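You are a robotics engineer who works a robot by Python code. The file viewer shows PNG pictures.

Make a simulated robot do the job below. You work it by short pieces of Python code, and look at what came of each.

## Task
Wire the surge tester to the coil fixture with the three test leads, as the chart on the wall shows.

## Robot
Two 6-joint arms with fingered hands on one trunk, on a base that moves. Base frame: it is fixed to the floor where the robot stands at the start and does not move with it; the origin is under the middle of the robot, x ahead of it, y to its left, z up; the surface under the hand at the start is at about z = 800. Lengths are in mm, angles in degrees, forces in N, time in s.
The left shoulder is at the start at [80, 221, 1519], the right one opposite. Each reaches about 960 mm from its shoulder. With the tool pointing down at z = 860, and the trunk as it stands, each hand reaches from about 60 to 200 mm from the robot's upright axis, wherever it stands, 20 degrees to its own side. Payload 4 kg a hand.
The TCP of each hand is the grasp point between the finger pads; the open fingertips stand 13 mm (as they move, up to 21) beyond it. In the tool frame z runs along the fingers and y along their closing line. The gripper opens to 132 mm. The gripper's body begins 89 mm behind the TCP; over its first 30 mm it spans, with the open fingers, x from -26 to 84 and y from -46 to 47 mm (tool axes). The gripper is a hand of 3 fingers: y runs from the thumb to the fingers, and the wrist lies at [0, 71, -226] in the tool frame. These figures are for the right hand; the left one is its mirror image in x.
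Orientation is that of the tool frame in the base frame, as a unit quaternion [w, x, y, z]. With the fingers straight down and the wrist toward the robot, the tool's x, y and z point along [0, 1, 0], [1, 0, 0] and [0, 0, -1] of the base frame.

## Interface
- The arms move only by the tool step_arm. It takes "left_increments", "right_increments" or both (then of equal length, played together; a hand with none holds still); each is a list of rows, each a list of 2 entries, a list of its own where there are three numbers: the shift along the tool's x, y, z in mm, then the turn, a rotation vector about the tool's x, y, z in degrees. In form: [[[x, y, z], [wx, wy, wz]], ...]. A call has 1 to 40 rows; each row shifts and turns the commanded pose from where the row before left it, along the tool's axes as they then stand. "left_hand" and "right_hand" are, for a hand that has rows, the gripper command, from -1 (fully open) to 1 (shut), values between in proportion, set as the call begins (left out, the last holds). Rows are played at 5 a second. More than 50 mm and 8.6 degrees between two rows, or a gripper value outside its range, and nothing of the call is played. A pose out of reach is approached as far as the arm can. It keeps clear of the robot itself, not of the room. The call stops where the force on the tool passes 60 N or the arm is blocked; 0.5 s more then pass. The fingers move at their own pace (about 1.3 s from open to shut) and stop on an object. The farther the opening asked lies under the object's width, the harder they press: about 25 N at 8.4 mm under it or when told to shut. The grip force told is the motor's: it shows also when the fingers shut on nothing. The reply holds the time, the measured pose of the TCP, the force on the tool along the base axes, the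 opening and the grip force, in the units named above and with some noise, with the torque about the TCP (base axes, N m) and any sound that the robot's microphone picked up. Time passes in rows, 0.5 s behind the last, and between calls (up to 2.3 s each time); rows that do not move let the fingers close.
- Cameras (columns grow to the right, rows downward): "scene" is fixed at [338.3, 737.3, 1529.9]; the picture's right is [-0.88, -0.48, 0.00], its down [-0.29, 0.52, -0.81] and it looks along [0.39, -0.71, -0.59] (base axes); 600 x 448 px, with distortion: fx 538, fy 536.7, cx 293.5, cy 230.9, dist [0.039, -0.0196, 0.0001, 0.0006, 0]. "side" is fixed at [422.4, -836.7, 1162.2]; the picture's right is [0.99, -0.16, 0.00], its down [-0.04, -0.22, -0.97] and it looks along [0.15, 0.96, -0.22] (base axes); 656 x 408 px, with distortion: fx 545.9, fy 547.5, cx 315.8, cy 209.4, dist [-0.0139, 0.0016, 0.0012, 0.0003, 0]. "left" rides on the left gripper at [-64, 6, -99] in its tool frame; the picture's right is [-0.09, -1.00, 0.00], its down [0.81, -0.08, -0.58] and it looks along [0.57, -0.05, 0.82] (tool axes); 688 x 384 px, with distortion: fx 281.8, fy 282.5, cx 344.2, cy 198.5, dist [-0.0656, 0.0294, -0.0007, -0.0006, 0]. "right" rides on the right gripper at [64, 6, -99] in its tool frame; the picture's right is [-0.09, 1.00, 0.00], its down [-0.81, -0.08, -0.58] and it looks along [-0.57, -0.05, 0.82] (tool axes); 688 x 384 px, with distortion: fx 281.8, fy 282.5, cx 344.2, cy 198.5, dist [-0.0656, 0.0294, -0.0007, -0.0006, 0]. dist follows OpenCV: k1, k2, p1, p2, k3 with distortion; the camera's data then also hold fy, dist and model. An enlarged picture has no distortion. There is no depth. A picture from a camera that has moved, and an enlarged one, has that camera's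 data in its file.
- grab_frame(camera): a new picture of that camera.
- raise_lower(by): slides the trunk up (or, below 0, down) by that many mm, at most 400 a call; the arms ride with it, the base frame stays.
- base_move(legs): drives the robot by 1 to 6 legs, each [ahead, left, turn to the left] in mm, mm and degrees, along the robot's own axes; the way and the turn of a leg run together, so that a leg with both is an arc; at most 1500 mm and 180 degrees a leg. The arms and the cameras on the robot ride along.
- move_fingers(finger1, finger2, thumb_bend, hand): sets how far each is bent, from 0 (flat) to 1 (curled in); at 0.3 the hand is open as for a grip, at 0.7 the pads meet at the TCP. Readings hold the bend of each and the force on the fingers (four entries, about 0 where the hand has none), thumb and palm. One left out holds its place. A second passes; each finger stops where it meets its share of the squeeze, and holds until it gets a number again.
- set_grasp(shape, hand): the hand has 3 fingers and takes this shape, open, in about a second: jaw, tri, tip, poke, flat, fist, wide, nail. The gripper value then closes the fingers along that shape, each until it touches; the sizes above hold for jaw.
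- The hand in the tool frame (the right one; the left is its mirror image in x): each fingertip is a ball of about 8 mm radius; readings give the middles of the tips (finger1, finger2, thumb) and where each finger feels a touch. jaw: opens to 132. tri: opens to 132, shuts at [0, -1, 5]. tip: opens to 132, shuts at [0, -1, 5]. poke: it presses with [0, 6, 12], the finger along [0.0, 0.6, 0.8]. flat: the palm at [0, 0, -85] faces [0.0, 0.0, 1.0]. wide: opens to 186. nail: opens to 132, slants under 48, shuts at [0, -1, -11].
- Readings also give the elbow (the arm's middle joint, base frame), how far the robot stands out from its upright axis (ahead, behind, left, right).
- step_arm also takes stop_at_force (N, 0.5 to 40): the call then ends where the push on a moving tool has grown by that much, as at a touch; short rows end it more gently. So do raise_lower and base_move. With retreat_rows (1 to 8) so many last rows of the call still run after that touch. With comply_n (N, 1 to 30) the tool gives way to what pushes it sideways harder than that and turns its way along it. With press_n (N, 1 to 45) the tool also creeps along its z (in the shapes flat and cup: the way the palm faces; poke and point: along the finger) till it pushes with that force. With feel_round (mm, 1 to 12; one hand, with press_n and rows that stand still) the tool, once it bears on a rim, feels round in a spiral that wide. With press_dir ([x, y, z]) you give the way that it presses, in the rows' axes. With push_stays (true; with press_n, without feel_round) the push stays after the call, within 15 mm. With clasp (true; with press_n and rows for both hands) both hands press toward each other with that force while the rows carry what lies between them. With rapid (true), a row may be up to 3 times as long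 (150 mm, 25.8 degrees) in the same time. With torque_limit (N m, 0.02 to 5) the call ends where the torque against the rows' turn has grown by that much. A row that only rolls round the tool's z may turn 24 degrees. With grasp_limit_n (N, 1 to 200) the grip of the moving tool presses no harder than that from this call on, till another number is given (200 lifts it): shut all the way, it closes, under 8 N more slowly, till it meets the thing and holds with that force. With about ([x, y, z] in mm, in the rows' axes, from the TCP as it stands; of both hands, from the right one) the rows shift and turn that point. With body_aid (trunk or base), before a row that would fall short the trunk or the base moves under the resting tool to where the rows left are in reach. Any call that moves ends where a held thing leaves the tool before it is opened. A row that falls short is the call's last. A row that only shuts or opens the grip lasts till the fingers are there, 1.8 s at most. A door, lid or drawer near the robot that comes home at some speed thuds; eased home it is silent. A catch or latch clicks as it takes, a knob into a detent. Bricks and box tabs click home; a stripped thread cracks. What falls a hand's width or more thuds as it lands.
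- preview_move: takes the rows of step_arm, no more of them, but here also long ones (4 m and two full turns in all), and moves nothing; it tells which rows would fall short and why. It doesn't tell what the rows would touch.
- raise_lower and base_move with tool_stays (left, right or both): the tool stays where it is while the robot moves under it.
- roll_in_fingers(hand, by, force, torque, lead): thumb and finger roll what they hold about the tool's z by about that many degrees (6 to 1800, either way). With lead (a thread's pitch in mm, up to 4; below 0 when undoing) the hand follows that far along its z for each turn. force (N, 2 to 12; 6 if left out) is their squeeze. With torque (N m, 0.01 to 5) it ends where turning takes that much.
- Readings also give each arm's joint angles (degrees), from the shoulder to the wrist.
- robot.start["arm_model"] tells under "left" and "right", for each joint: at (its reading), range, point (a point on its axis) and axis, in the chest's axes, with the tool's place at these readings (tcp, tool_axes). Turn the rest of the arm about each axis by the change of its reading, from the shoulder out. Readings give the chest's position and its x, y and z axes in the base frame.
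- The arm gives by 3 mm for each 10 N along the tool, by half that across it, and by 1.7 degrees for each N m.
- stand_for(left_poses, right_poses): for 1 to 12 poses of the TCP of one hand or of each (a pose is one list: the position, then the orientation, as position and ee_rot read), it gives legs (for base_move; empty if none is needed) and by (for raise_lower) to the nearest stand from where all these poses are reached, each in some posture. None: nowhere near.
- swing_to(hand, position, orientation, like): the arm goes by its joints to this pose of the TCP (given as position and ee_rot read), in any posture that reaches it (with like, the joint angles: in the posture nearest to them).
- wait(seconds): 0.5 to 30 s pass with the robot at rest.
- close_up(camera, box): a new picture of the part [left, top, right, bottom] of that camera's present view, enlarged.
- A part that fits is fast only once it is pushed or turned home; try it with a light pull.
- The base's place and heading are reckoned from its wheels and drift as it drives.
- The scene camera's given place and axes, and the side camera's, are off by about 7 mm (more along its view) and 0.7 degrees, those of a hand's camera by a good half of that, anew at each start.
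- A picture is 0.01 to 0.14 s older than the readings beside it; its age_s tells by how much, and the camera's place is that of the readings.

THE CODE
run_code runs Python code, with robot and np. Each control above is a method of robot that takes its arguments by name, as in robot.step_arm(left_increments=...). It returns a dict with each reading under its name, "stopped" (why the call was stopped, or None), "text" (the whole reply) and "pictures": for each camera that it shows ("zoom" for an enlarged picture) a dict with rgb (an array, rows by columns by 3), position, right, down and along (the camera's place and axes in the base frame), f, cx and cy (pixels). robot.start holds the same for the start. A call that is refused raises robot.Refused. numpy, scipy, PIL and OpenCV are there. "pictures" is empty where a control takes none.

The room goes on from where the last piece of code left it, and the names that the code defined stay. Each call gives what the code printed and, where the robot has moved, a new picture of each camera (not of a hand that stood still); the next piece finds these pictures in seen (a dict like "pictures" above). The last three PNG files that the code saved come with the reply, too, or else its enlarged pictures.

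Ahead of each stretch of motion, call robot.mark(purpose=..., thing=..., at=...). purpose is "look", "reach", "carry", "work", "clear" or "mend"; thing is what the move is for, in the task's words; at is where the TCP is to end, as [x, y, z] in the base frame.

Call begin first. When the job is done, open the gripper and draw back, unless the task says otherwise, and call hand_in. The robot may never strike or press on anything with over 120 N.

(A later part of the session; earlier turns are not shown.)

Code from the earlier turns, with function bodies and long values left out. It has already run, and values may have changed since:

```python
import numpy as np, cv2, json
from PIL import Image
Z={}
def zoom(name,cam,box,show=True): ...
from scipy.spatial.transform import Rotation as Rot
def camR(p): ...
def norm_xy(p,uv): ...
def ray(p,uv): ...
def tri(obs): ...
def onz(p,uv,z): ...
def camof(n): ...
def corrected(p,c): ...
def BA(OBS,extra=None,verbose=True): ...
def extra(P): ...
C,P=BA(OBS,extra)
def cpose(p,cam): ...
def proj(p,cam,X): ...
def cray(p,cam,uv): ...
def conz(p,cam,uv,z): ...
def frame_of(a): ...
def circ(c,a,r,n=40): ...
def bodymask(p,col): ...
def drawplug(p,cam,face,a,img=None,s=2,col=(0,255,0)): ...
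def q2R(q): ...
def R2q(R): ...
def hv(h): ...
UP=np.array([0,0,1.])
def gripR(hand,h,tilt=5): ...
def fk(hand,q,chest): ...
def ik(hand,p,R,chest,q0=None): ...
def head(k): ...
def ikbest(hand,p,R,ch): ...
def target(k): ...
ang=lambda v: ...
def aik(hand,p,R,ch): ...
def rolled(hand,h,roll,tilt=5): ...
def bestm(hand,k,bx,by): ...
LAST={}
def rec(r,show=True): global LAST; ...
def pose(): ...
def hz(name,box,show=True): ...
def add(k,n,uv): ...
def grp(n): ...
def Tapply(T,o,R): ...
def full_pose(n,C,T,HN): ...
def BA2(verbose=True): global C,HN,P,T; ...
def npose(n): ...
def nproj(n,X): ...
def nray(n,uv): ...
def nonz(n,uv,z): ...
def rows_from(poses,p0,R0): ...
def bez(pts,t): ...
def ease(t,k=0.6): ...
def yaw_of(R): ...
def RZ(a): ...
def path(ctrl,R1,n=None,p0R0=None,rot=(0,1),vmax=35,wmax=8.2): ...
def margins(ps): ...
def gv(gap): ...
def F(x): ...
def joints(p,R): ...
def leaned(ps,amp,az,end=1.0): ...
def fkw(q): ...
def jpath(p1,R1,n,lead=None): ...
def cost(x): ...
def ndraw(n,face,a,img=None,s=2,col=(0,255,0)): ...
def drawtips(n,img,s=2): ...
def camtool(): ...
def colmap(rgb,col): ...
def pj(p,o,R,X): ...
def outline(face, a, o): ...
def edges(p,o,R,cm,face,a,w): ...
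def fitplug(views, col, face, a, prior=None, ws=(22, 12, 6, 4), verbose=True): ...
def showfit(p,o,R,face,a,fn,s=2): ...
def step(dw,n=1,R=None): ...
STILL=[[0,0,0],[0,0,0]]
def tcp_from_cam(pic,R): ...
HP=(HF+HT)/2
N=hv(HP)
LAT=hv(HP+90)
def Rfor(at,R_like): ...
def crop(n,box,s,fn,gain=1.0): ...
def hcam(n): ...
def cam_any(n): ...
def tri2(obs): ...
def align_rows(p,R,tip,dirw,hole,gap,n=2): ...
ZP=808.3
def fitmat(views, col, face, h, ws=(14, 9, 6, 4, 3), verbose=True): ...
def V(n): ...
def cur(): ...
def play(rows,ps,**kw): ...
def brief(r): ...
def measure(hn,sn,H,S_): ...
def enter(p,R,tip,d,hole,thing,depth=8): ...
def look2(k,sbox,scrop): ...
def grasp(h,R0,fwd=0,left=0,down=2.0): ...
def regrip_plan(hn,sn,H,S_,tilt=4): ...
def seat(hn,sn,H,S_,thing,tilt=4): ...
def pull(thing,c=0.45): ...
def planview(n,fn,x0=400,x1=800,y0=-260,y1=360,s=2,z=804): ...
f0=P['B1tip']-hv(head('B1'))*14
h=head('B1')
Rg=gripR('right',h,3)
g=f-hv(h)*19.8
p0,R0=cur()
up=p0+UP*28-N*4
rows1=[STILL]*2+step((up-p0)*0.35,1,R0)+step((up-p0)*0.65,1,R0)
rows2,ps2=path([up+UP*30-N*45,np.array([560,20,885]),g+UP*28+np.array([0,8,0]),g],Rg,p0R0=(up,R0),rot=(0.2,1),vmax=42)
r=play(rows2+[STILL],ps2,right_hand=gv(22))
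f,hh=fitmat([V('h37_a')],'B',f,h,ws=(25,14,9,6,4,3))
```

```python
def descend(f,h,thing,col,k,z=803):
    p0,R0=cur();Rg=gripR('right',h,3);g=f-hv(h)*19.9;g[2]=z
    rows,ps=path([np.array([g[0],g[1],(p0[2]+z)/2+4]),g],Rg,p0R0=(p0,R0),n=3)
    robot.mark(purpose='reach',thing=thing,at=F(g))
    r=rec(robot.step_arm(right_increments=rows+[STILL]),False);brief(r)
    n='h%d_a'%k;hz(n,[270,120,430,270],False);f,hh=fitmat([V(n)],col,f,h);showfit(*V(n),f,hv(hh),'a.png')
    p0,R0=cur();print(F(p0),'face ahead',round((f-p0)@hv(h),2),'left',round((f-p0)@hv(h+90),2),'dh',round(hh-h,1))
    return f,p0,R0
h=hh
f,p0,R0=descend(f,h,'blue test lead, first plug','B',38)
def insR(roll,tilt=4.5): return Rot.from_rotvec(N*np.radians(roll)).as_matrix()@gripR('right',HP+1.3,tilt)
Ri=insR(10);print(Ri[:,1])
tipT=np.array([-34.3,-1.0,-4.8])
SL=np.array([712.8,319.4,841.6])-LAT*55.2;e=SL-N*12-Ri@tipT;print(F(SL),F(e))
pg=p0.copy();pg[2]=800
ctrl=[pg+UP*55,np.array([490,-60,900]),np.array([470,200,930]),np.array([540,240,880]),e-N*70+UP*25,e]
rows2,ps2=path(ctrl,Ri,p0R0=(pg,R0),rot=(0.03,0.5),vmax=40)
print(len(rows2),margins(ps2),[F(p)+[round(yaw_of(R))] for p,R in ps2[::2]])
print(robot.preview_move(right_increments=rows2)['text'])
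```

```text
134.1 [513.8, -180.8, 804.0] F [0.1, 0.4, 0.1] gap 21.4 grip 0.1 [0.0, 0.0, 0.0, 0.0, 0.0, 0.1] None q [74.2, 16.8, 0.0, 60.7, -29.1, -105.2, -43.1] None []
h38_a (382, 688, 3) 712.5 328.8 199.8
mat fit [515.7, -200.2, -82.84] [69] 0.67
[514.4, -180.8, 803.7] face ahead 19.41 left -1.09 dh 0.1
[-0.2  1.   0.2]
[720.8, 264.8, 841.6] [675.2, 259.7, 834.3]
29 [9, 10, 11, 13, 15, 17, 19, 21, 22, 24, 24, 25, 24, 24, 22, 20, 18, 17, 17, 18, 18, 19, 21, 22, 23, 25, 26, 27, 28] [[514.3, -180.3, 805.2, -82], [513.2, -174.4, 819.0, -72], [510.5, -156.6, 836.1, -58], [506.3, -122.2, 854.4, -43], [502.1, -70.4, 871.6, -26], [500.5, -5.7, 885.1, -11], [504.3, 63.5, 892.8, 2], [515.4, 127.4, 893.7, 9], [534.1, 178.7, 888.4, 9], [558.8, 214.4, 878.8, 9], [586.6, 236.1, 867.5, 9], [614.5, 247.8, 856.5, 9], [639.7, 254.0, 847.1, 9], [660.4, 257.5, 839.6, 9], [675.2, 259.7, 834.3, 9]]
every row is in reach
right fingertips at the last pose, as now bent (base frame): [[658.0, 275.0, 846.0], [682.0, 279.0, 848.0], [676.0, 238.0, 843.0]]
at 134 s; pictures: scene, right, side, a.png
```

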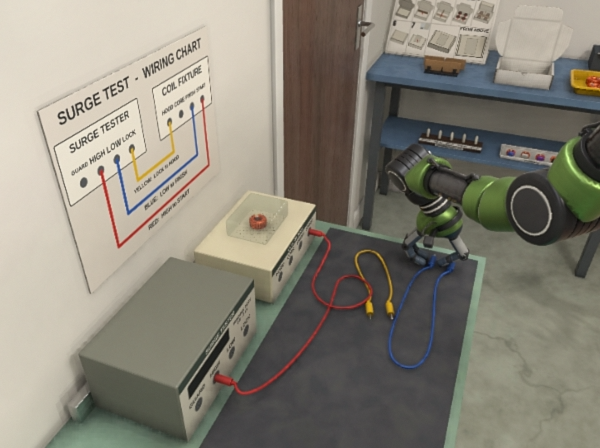

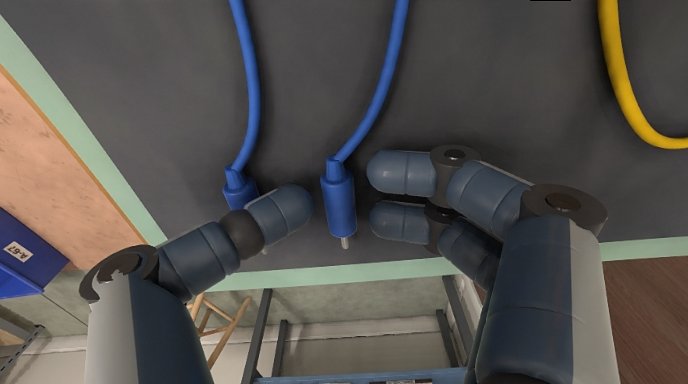

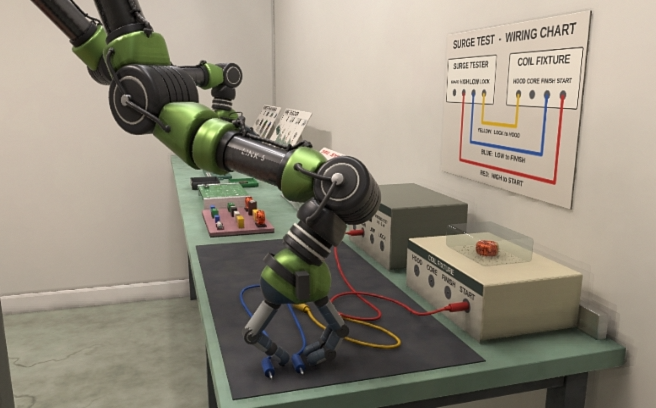

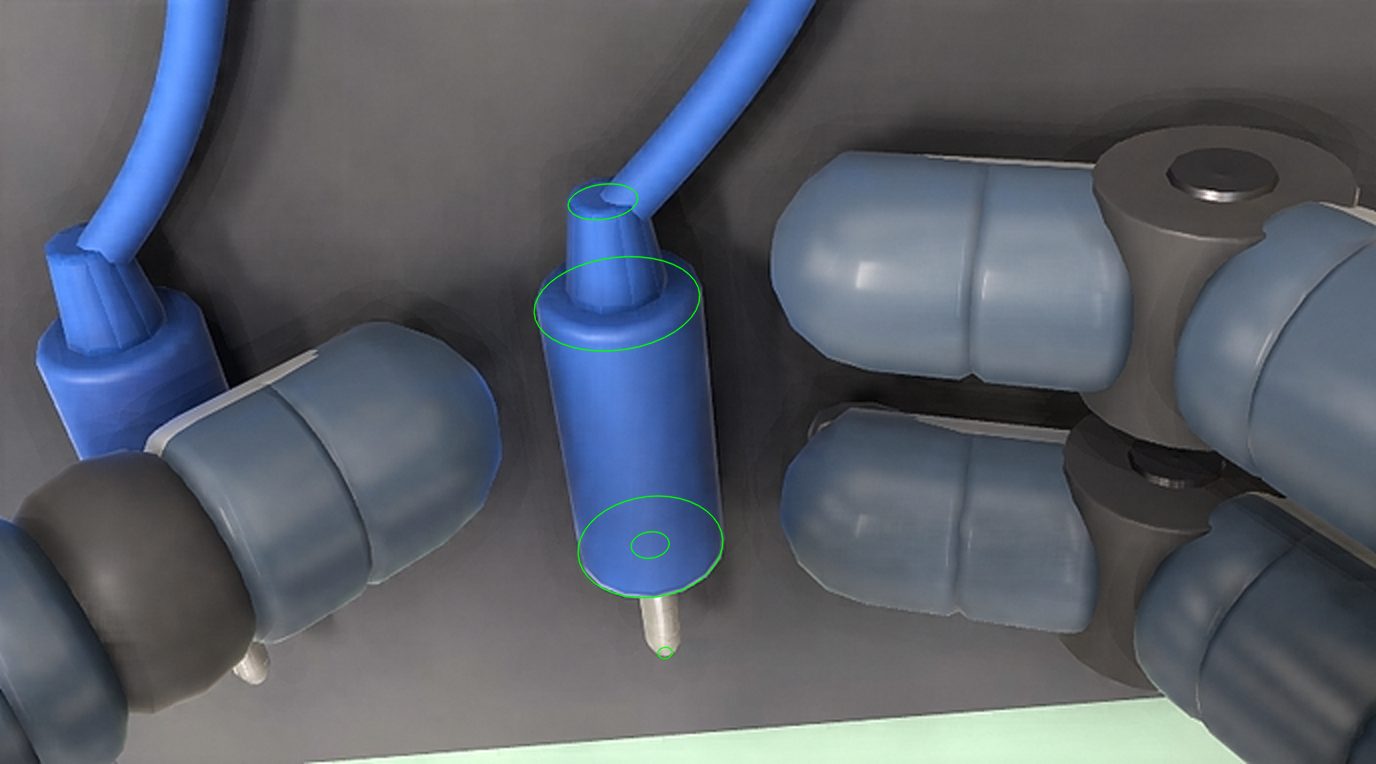

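```python
r=grasp(h,R0,fwd=-0.4,left=-1.1,down=3)
p1,R1_=cur();p1=p1-UP*1.0
rows2,ps2=path([p1+UP*55]+ctrl[1:],Ri,p0R0=(p1,R1_),rot=(0.03,0.5),vmax=40)
if 7<r['right_finger_gap']<12.5:
    robot.mark(purpose='carry',thing='blue test lead, first plug to LOW',at=F(e))
    r=rec(robot.step_arm(right_increments=rows2+[STILL]*3),False);brief(r);print(F(e))
SB=[325,212,405,277];SC=[140,100,460,270]
look2(39,SB,SC)
```

```text
135.2 [512.4, -181.2, 799.5] F [-0.5, 0.4, 4.5] gap 16.9 grip 0.0 [0.0, 0.0, 0.0, 0.0, 4.6, 0.0] [None, None, [5.0, -15.2, -1.7]] q [74.2, 16.9, 0.0, 59.8, -29.1, -104.5, -42.8] None []
136.7 [513.1, -181.1, 799.5] F [-0.8, 0.0, 4.6] gap 9.8 grip 7.7 [1.2, 3.5, 0.0, 0.1, 6.7, 0.0] [[6.7, 7.4, -10.2], [-11.1, 5.7, -10.0], [-0.2, -6.0, -10.5]] q [74.2, 17.0, 0.0, 59.6, -29.0, -104.2, -42.7] None []
[[11.6, 11.1, -12.1], [-12.5, 12.0, -11.7], [-0.4, -12.0, -14.2]]
143.1 [673.6, 259.3, 832.2] F [0.4, -0.1, -0.2] gap 9.7 grip 7.7 [1.1, 2.5, 0.1, 0.0, 4.5, 0.1] [[8.3, 6.2, -9.9], [-10.9, 5.4, -9.9], [0.5, -5.1, -11.5]] q [17.0, 16.0, 0.0, 68.2, -30.4, -86.8, -74.6] None []
[675.2, 259.7, 834.3]
h39_b (382, 688, 3) 764.8 327.7 118.0
sd_h39 (412, 656, 3) 3466.2 15.4 -16.3
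at 145 s; pictures: scene, right, side, a.png, b.png
```

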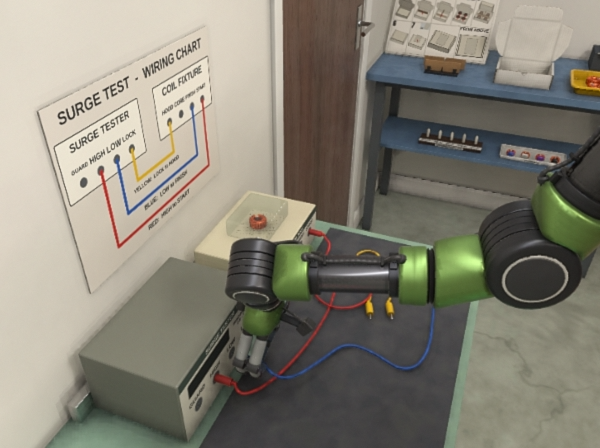

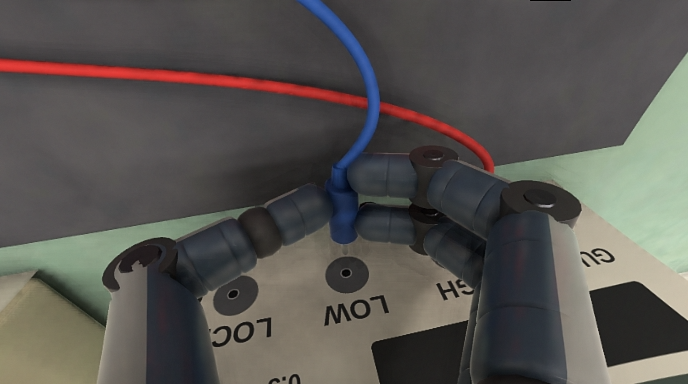

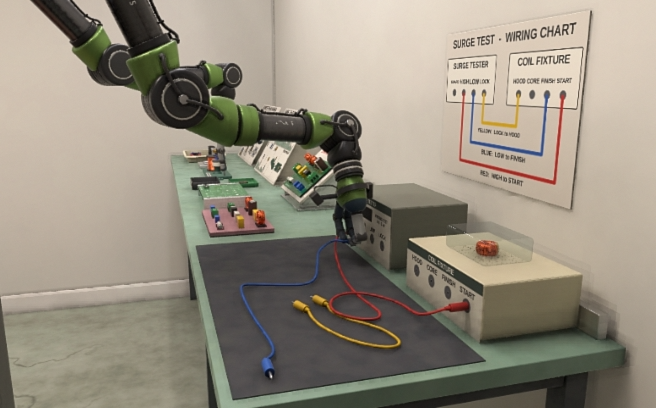

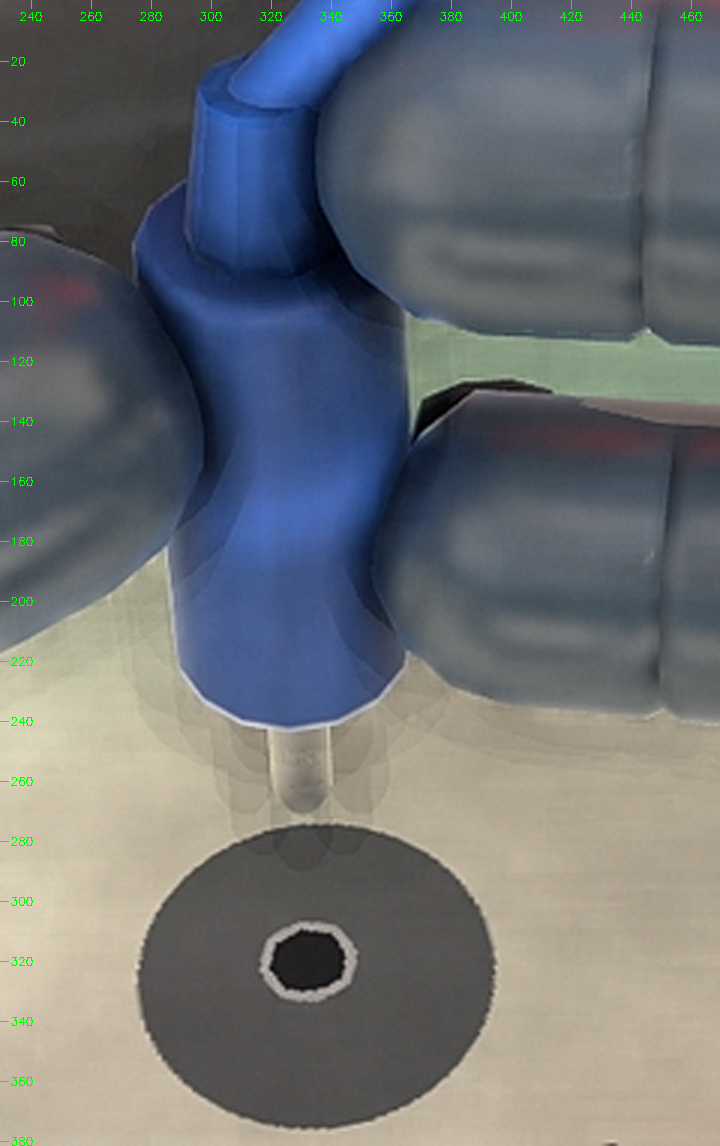

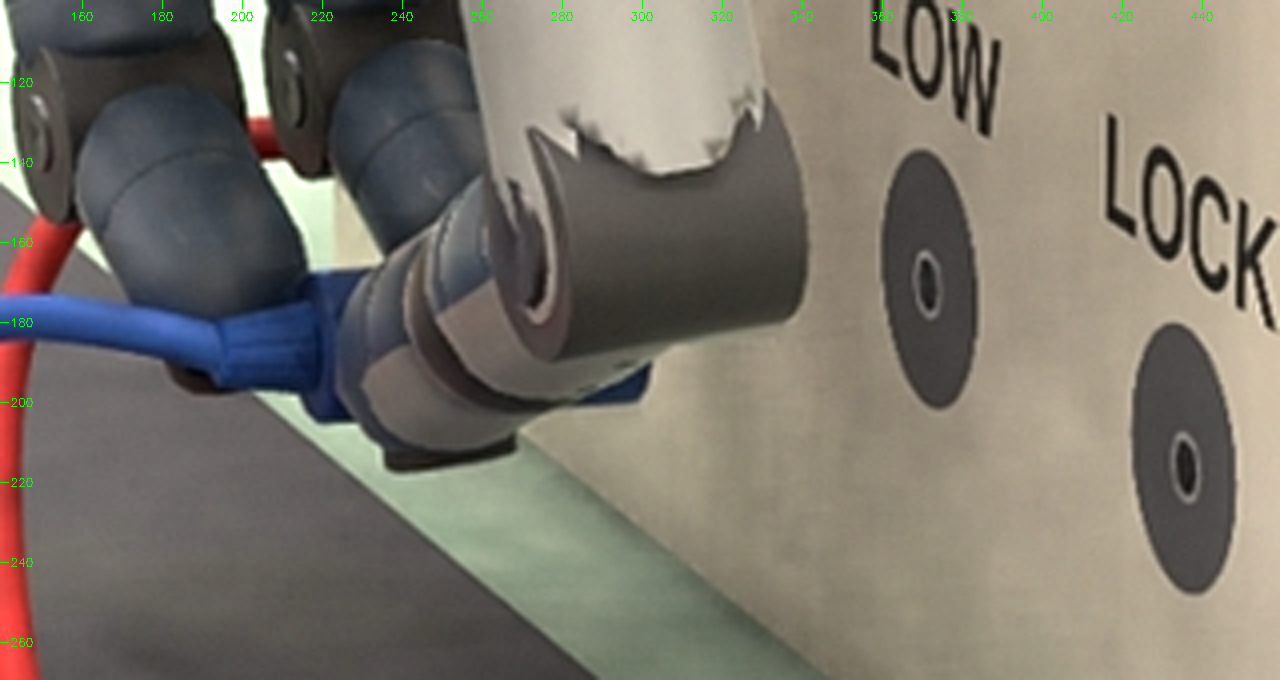

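```python
def lineup(k,H,S_,thing,gap=3):
    global Ri
    p,R,tip,d,hole=measure('h%d_b'%k,'sd_h%d'%k,H,S_)
    ps=align_rows(p,R,tip,d,hole,gap,2);Ri=ps[-1][1]
    robot.mark(purpose='carry',thing=thing,at=F(ps[-1][0]))
    r=rec(robot.step_arm(right_increments=rows_from(ps,p,R)+[STILL]),False);brief(r);print(F(ps[-1][0]))
    look2(k+1,SB,SC)
lineup(39,[(312,28),(330.5,268),(332,320)],[(193.5,187.9),(335.7,178.9),(371.5,170.5)],'blue test lead, first plug to LOW')
```

```text
hole [720.5 263.1 841.8] [0.5 0.5] [0.7 0.7] [0.5 0.5] len 49.8 dir [1.0, -0.021, -0.001] hole-tip [12.24, -0.98, 2.18] tipT [-34.3  -1.3  -5.2] tailT [15.4  0.8 -9. ]
147.2 [682.5, 258.2, 831.9] F [-0.4, -0.5, 0.1] gap 9.7 grip 8.2 [1.0, 2.5, 0.0, 0.1, 4.5, 0.0] [[7.3, 6.5, -9.9], [-10.6, 6.2, -9.2], [0.2, -5.8, -11.8]] q [17.6, 17.3, 0.0, 66.6, -30.4, -85.8, -75.9] None []
[683.9, 258.9, 834.1]
h40_b (382, 688, 3) 764.8 327.7 118.0
sd_h40 (412, 656, 3) 3466.2 15.4 -16.3
at 149 s; pictures: scene, right, side, a.png, b.png
```

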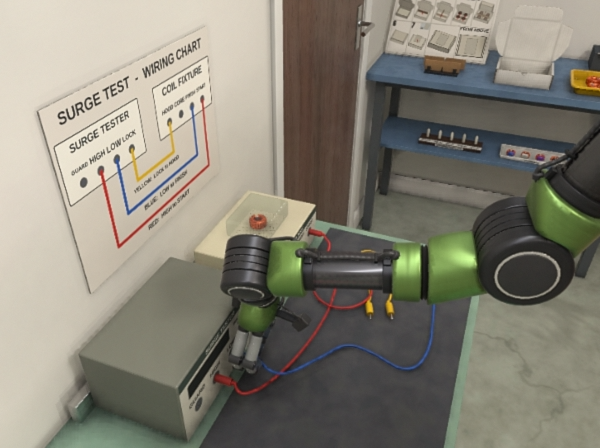

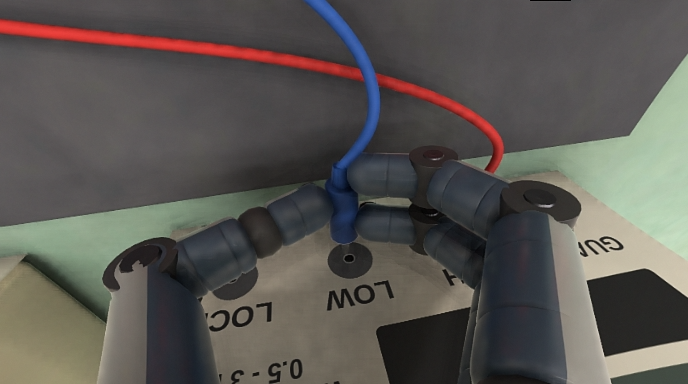

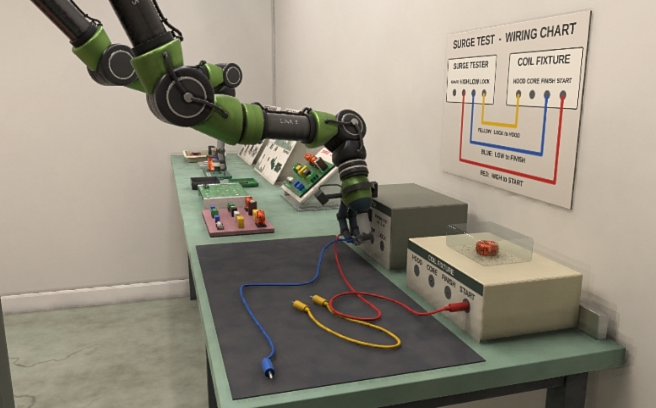

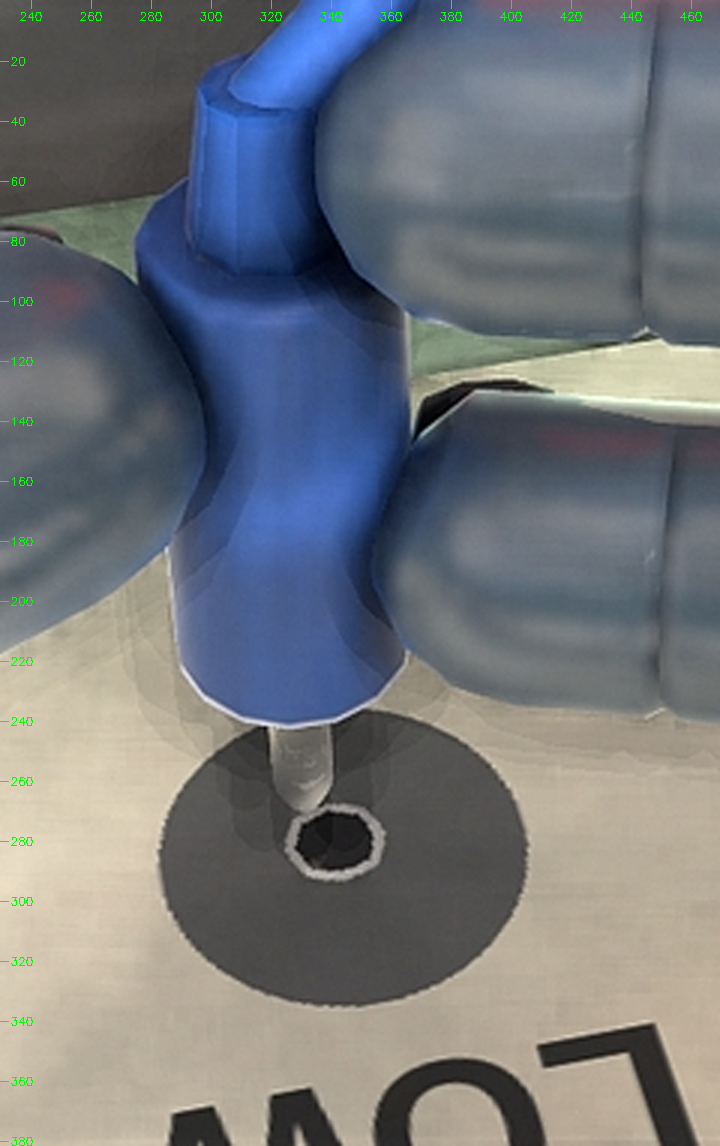

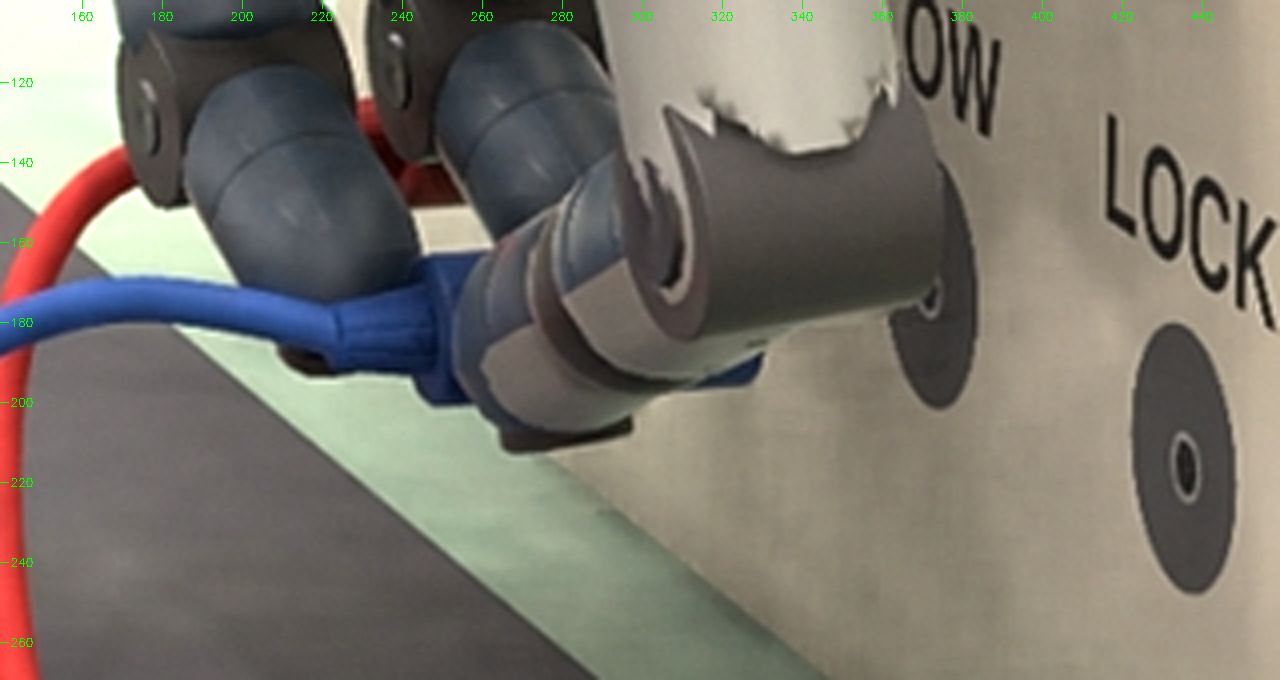

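```python
def enter2(k,H,S_,thing):
    p,R,tip,d,hole=measure('h%d_b'%k,'sd_h%d'%k,H,S_)
    off=hole-tip;gap=off@N;side=off-N*gap
    robot.mark(purpose='work',thing=thing,at=F(p+off+N*6.5))
    c0=tcp_from_cam(robot.grab_frame(camera='right')['pictures']['right'],R)
    rows=step(side+UP*0.1,1,R)+step(N*(gap+4.5),5,R)
    r=rec(robot.step_arm(right_increments=rows,stop_at_force=2.5),False);brief(r)
    c1=tcp_from_cam(robot.grab_frame(camera='right')['pictures']['right'],R);went=(c1-c0)@N-gap;print('in by',round(went,1))
    if r['stopped'] and went<2.2:
        r=rec(robot.step_arm(right_increments=step(-N*3,1,R)+[STILL]),False);brief(r)
    else:
        r=rec(robot.step_arm(right_increments=step(N*1.5+UP*0.7,1,R)+step(N*max(1.5,8.5-went-1.5),3,R),stop_at_force=4.5),False);brief(r)
    look2(k+1,SB,SC)
enter2(40,[(312,28.5),(331,267),(341,280)],[(222,183),(364.3,174.7),(371.5,170.5)],'blue test lead, first plug into LOW')
```

```text
hole [720.1 263.8 840.8] [0.3 0.3] [0.4 0.4] [0.5 0.5] len 50.5 dir [1.0, 0.004, -0.022] hole-tip [3.14, 1.52, 0.77] tipT [-35.2  -1.2  -5.6] tailT [ 15.1   0.8 -10.3]
152.9 [689.7, 261.6, 834.6] F [-0.9, -1.2, 0.1] gap 9.3 grip 7.7 [1.0, 2.1, 0.0, 0.0, 5.4, 0.0] [[7.3, 5.2, -10.3], [-11.8, 6.1, -9.9], [0.1, -5.1, -10.9]] q [17.5, 18.6, 0.0, 64.7, -30.5, -85.3, -75.4] None []
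in by 3.3
154.1 [693.1, 260.7, 833.1] F [-4.6, -1.3, -0.5] gap 9.3 grip 8.2 [1.5, 2.4, 0.1, 0.0, 5.0, 0.0] [[7.1, 6.3, -9.1], [-11.4, 6.1, -10.1], [0.3, -5.4, -10.1]] q [17.7, 19.5, 0.0, 63.5, -30.5, -85.0, -75.5] None []
h41_b (382, 688, 3) 764.8 327.7 118.0
sd_h41 (412, 656, 3) 3466.2 15.4 -16.3
at 154 s; pictures: scene, right, side, a.png, b.png
```

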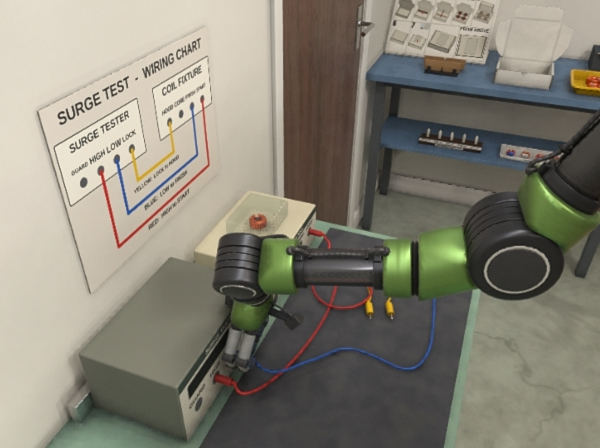

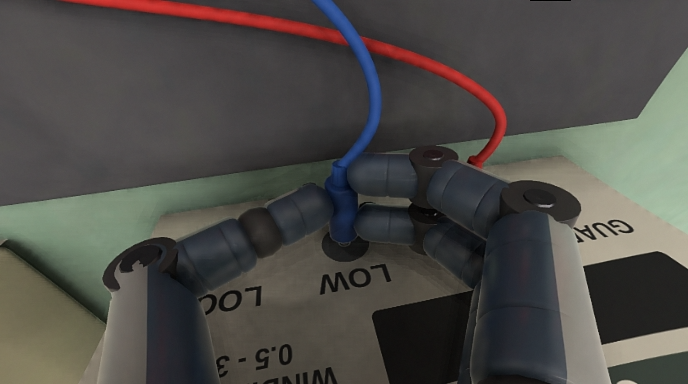

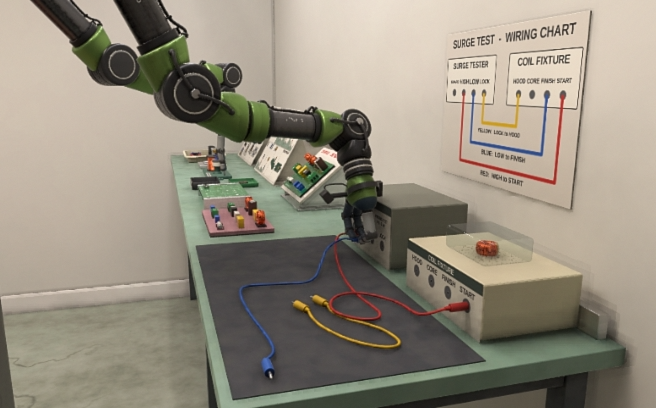

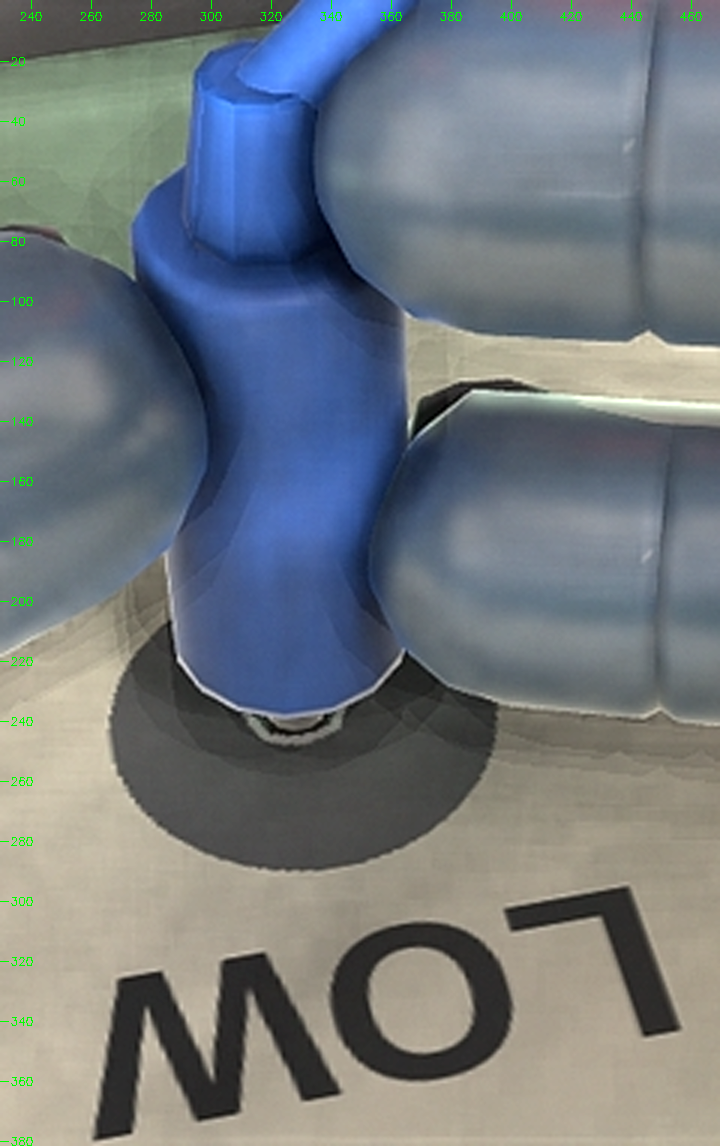

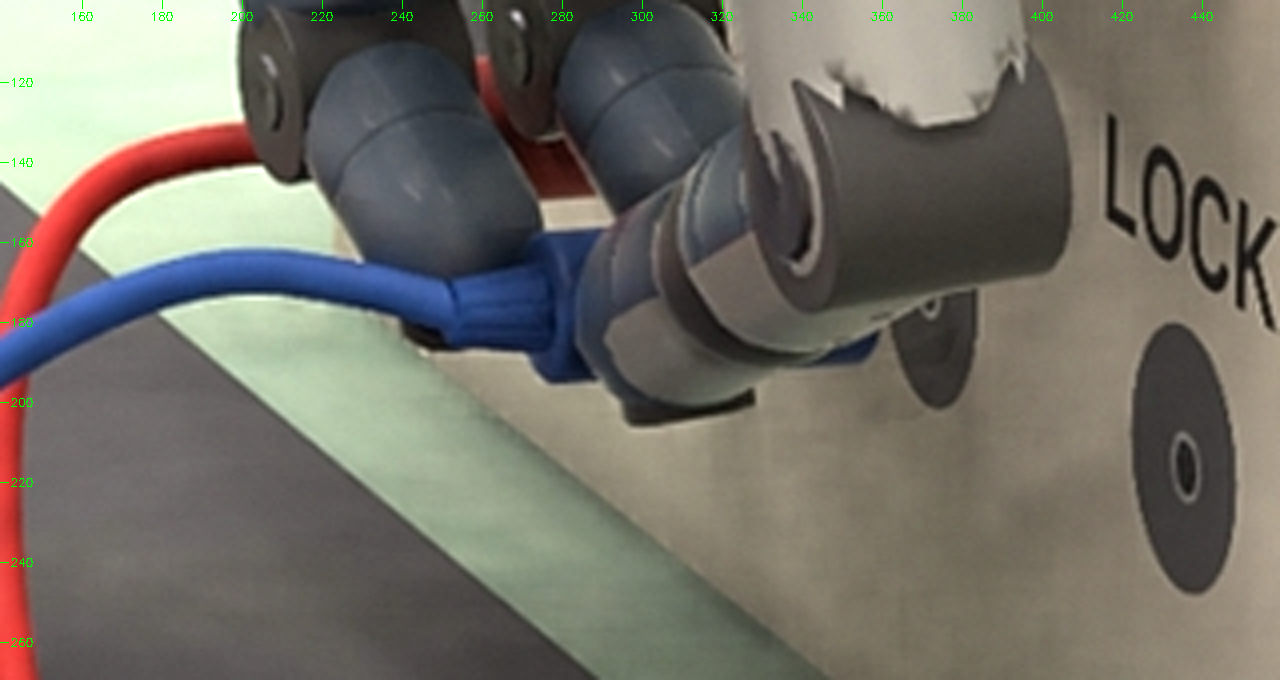

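```python
p,R=pose()
robot.mark(purpose='work',thing='blue test lead, first plug into LOW',at=F(p+N*7))
r=rec(robot.step_arm(right_increments=[STILL]+step(N*14.5,8,R),right_hand=1,grasp_limit_n=16,stop_at_force=20),False);brief(r)
look2(42,SB,SC)
```

```text
156.2 [701.9, 262.6, 834.2] F [-16.7, -2.1, 1.3] gap 8.7 grip 15.7 [8.4, 7.2, 0.1, 0.0, 12.8, 0.0] [[7.8, 6.6, -9.6], [-10.8, 5.6, -9.7], [0.3, -5.0, -11.5]] q [17.9, 21.6, 0.0, 60.0, -30.6, -83.9, -75.2] None ['heard: snap']
h42_b (382, 688, 3) 764.8 327.7 118.0
sd_h42 (412, 656, 3) 3466.2 15.4 -16.3
at 156 s; pictures: scene, right, side, a.png, b.png
```

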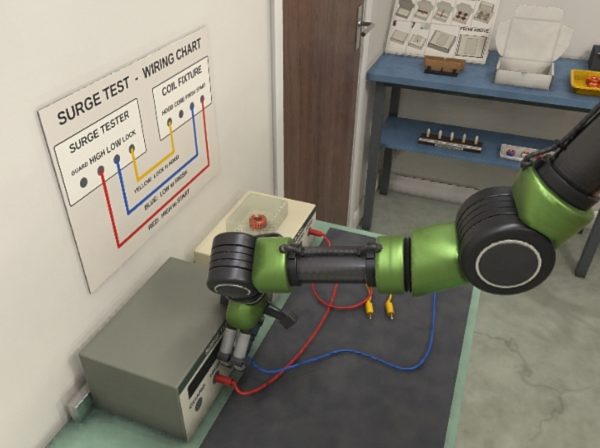

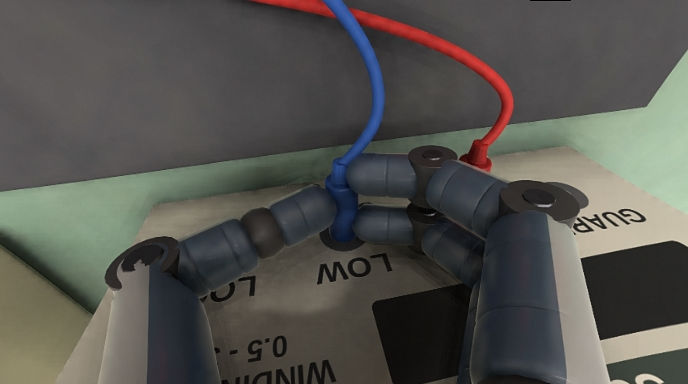

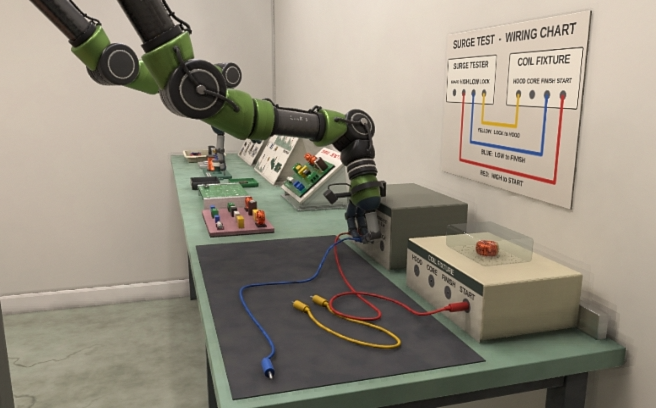

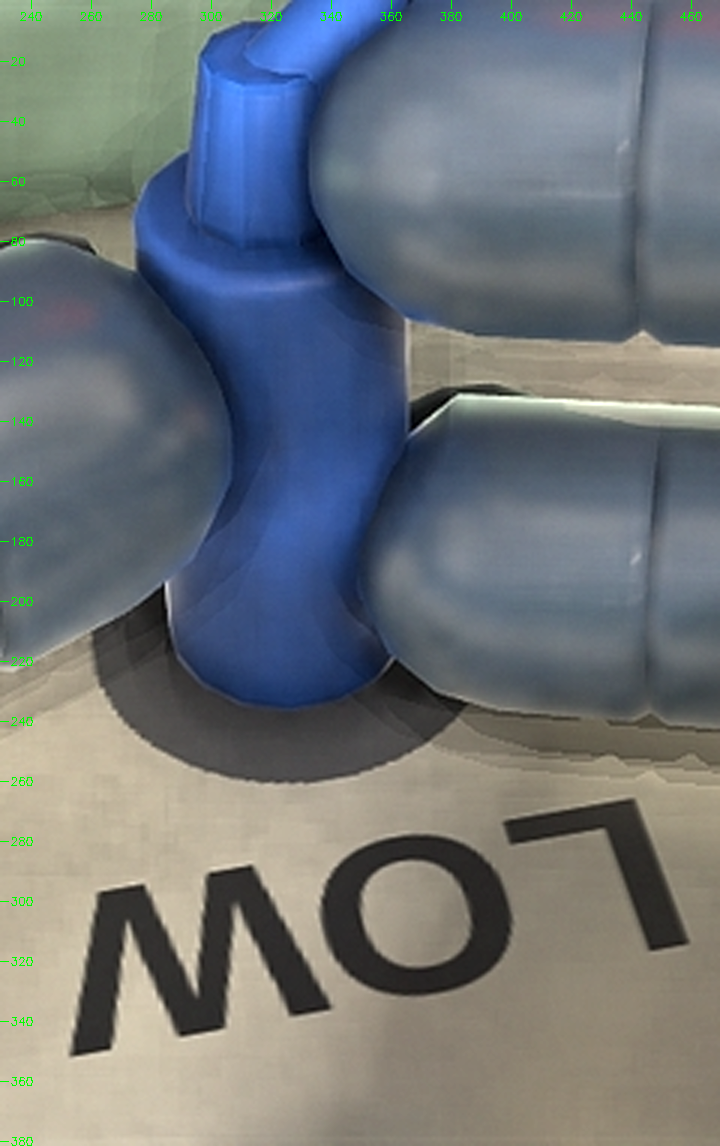

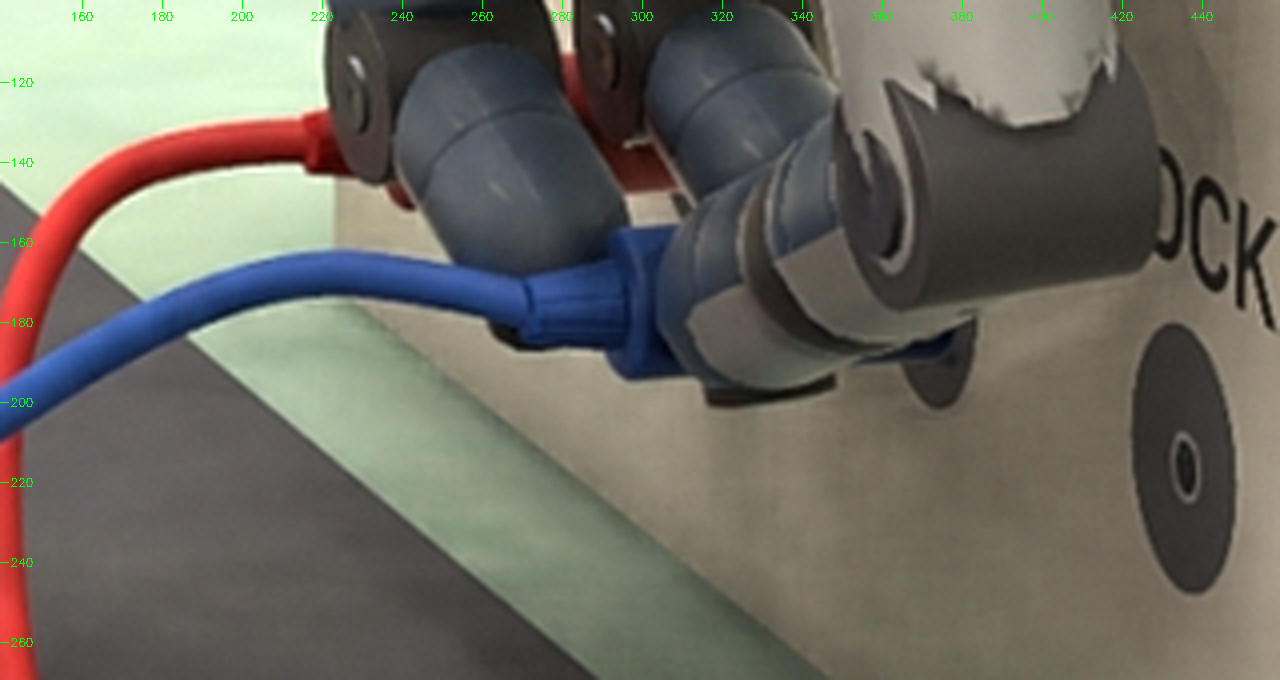

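```python
r=pull('blue test lead, light pull at LOW',0.5)
zoom('sd_h43','side',SB,False);crop('sd_h43',SC,4,'a.png',1.5)
zoom('sd_all2','side',[200,225,490,400],False);planview('sd_all2','b.png')
zoom('sd_y3','side',[275,280,375,335],False)
for k in ['Y1','Y2']:
    f,hh=fitmat([V('sd_y3')],'Y',P[k+'tip']-hv(head(k))*14,head(k))
```

```text
158.2 [700.7, 262.7, 836.4] F [7.1, -0.6, -2.9] gap 8.4 grip 15.6 [5.1, 5.4, 0.0, 0.0, 11.4, 0.0] [[6.7, 6.3, -6.5], [-9.2, 6.2, -8.9], [0.6, -5.6, -11.1]] q [17.8, 20.2, 0.0, 62.8, -30.5, -84.7, -75.4] None []
sd_h43 (412, 656, 3) 3466.2 15.4 -16.3
sd_all2 (412, 656, 3) 1232.7 261.9 -26.6
sd_y3 (412, 656, 3) 3580.0 267.4 -435.9
mat fit [567.1, 29.55, 119.69] [74] 0.47
mat fit [532.92, 9.55, 120.8] [76] 0.44
at 158 s; pictures: scene, side, a.png, b.png
```

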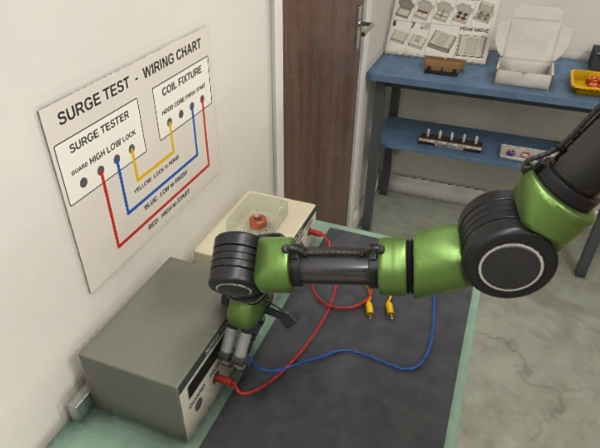

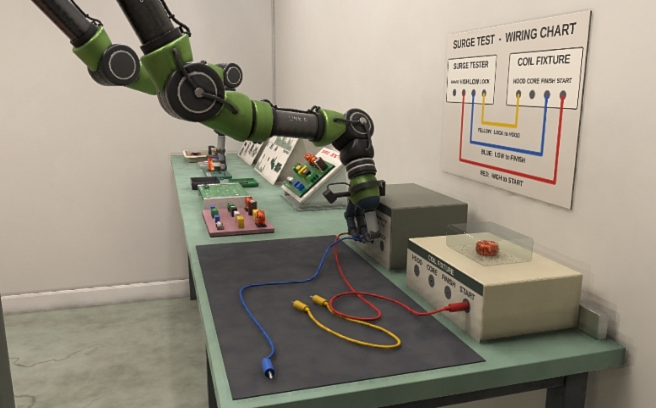

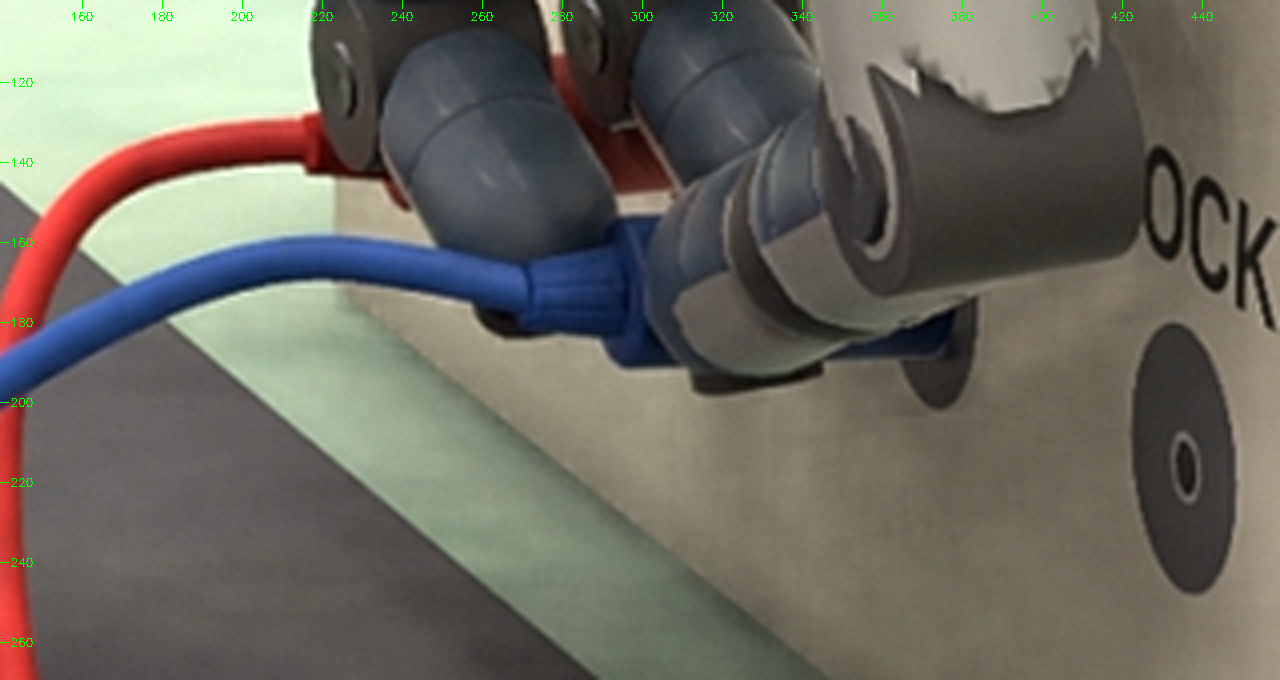

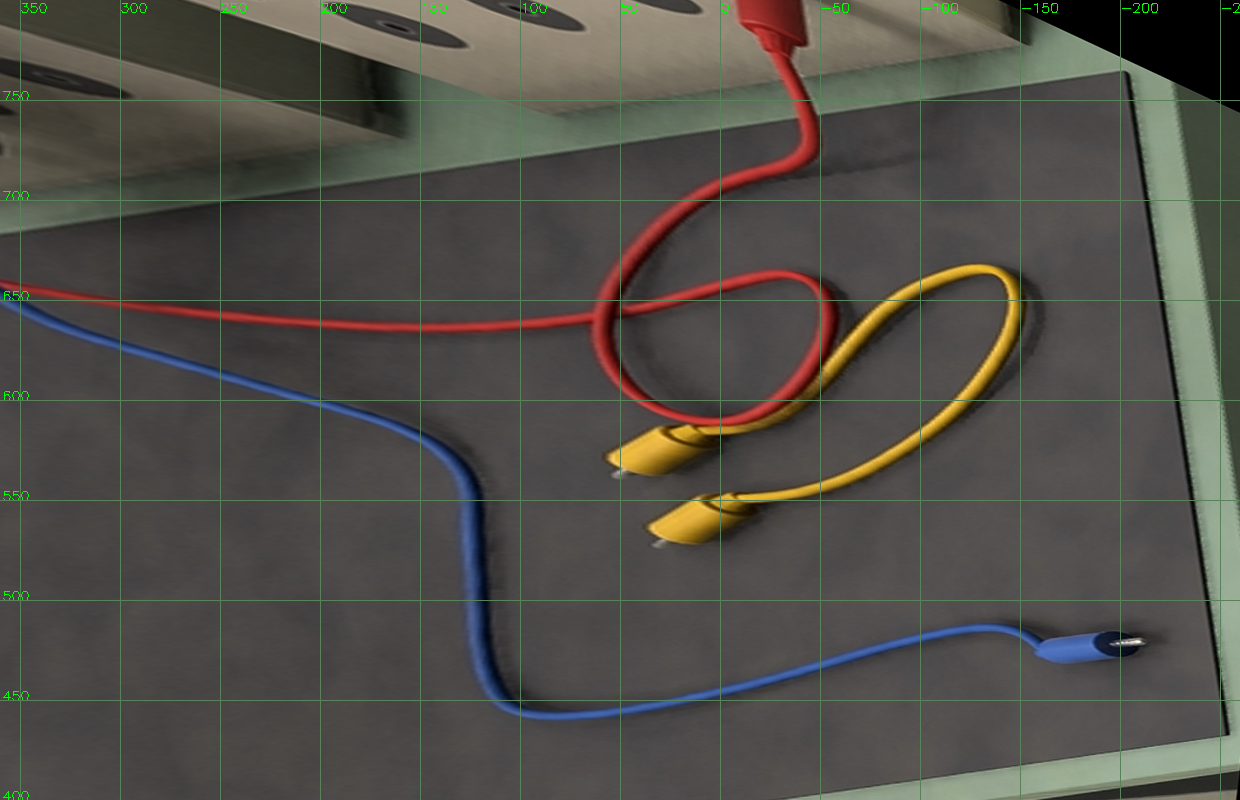

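```python
f,h=np.array([533.0,10.3,ZP]),120.2
Rg=gripR('right',h,3);g=f-hv(h)*19.8;g[2]=826
p0,R0=cur();up=p0+UP*30
rows1=[STILL]+step((up-p0)*0.35,1,R0)+step((up-p0)*0.65,1,R0)
up=up-N*3+UP*1
rows2,ps2=path([up+UP*22-N*45,np.array([570,60,890]),g+UP*35,g],Rg,p0R0=(up,R0),rot=(0.12,0.95),vmax=40)
print(len(rows2),margins(ps2),[F(p)+[round(yaw_of(R))] for p,R in ps2[::2]+ps2[-2:]])
robot.mark(purpose='clear',thing='blue test lead at LOW',at=F(up))
r=rec(robot.step_arm(right_increments=rows1,right_hand=gv(21)),False);brief(r)
robot.mark(purpose='reach',thing='yellow test lead, first plug',at=F(g))
r=play(rows2+[STILL],ps2);brief(r);print(F(g))
hz('h44_a',[270,100,430,250],False)
f,hh=fitmat([V('h44_a')],'Y',f,h,ws=(25,14,9,6,4,3))
showfit(*V('h44_a'),f,hv(hh),'a.png');
zoom('sd_lo','side',[315,205,395,270])
```

```text
20 [24, 23, 24, 25, 28, 31, 35, 40, 38, 25, 11, -4, 3, 17, 29, 39, 40, 39, 38, 38] [[693.0, 261.2, 869.2, 10], [678.5, 250.5, 874.4, 13], [656.9, 223.5, 879.2, 23], [630.4, 180.0, 881.5, 37], [603.0, 127.2, 879.7, 52], [578.8, 76.0, 873.4, 68], [560.7, 35.4, 863.3, 83], [549.7, 9.5, 851.1, 98], [544.6, -2.9, 839.1, 110], [543.1, -6.6, 829.4, 120], [543.1, -6.6, 829.4, 120], [543.0, -6.8, 826.0, 120]]
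160.5 [695.5, 261.9, 862.9] F [-0.1, -0.2, -0.6] gap 21.2 grip 0.0 [0.0, 0.0, 0.1, 0.0, 0.0, 0.1] None q [17.6, 18.9, 0.0, 69.1, -30.4, -89.3, -78.0] None []
right hand would fall short: row 12, 13, 14, 15, 16, 17, 18, 19 (row 12: joint 6 at its end (1 is at the shoulder); short by 7.0 mm and 2.0 degrees; another posture of the arm reaches the last pose; with body_aid the robot looks for a place from which the rows are in reach)
right fingertips at the last pose, as now bent (base frame): [[534.0, -27.0, 834.0], [521.0, -6.0, 835.0], [561.0, 3.0, 835.0]]
Traceback (most recent call last):
  File "code77", line 12, in <module>
    r=play(rows2+[STILL],ps2);brief(r);print(F(g))
                              ~~~~~^^^
  File "code56", line 9, in brief
    print(r['time'],r['right_position'],'F',r['right_contact_force'],'gap',r['right_finger_gap'],'grip',r['right_grip_force'],r['right_finger forces'],r.get('right_touch'),'q',r['right_joint angles'],r['stopped'],[l for l in r['text'].split('\n') if 'heard' in l or 'short' in l])
          ~^^^^^^^^
TypeError: 'NoneType' object is not subscriptable
at 160 s; pictures: scene, right, side
```

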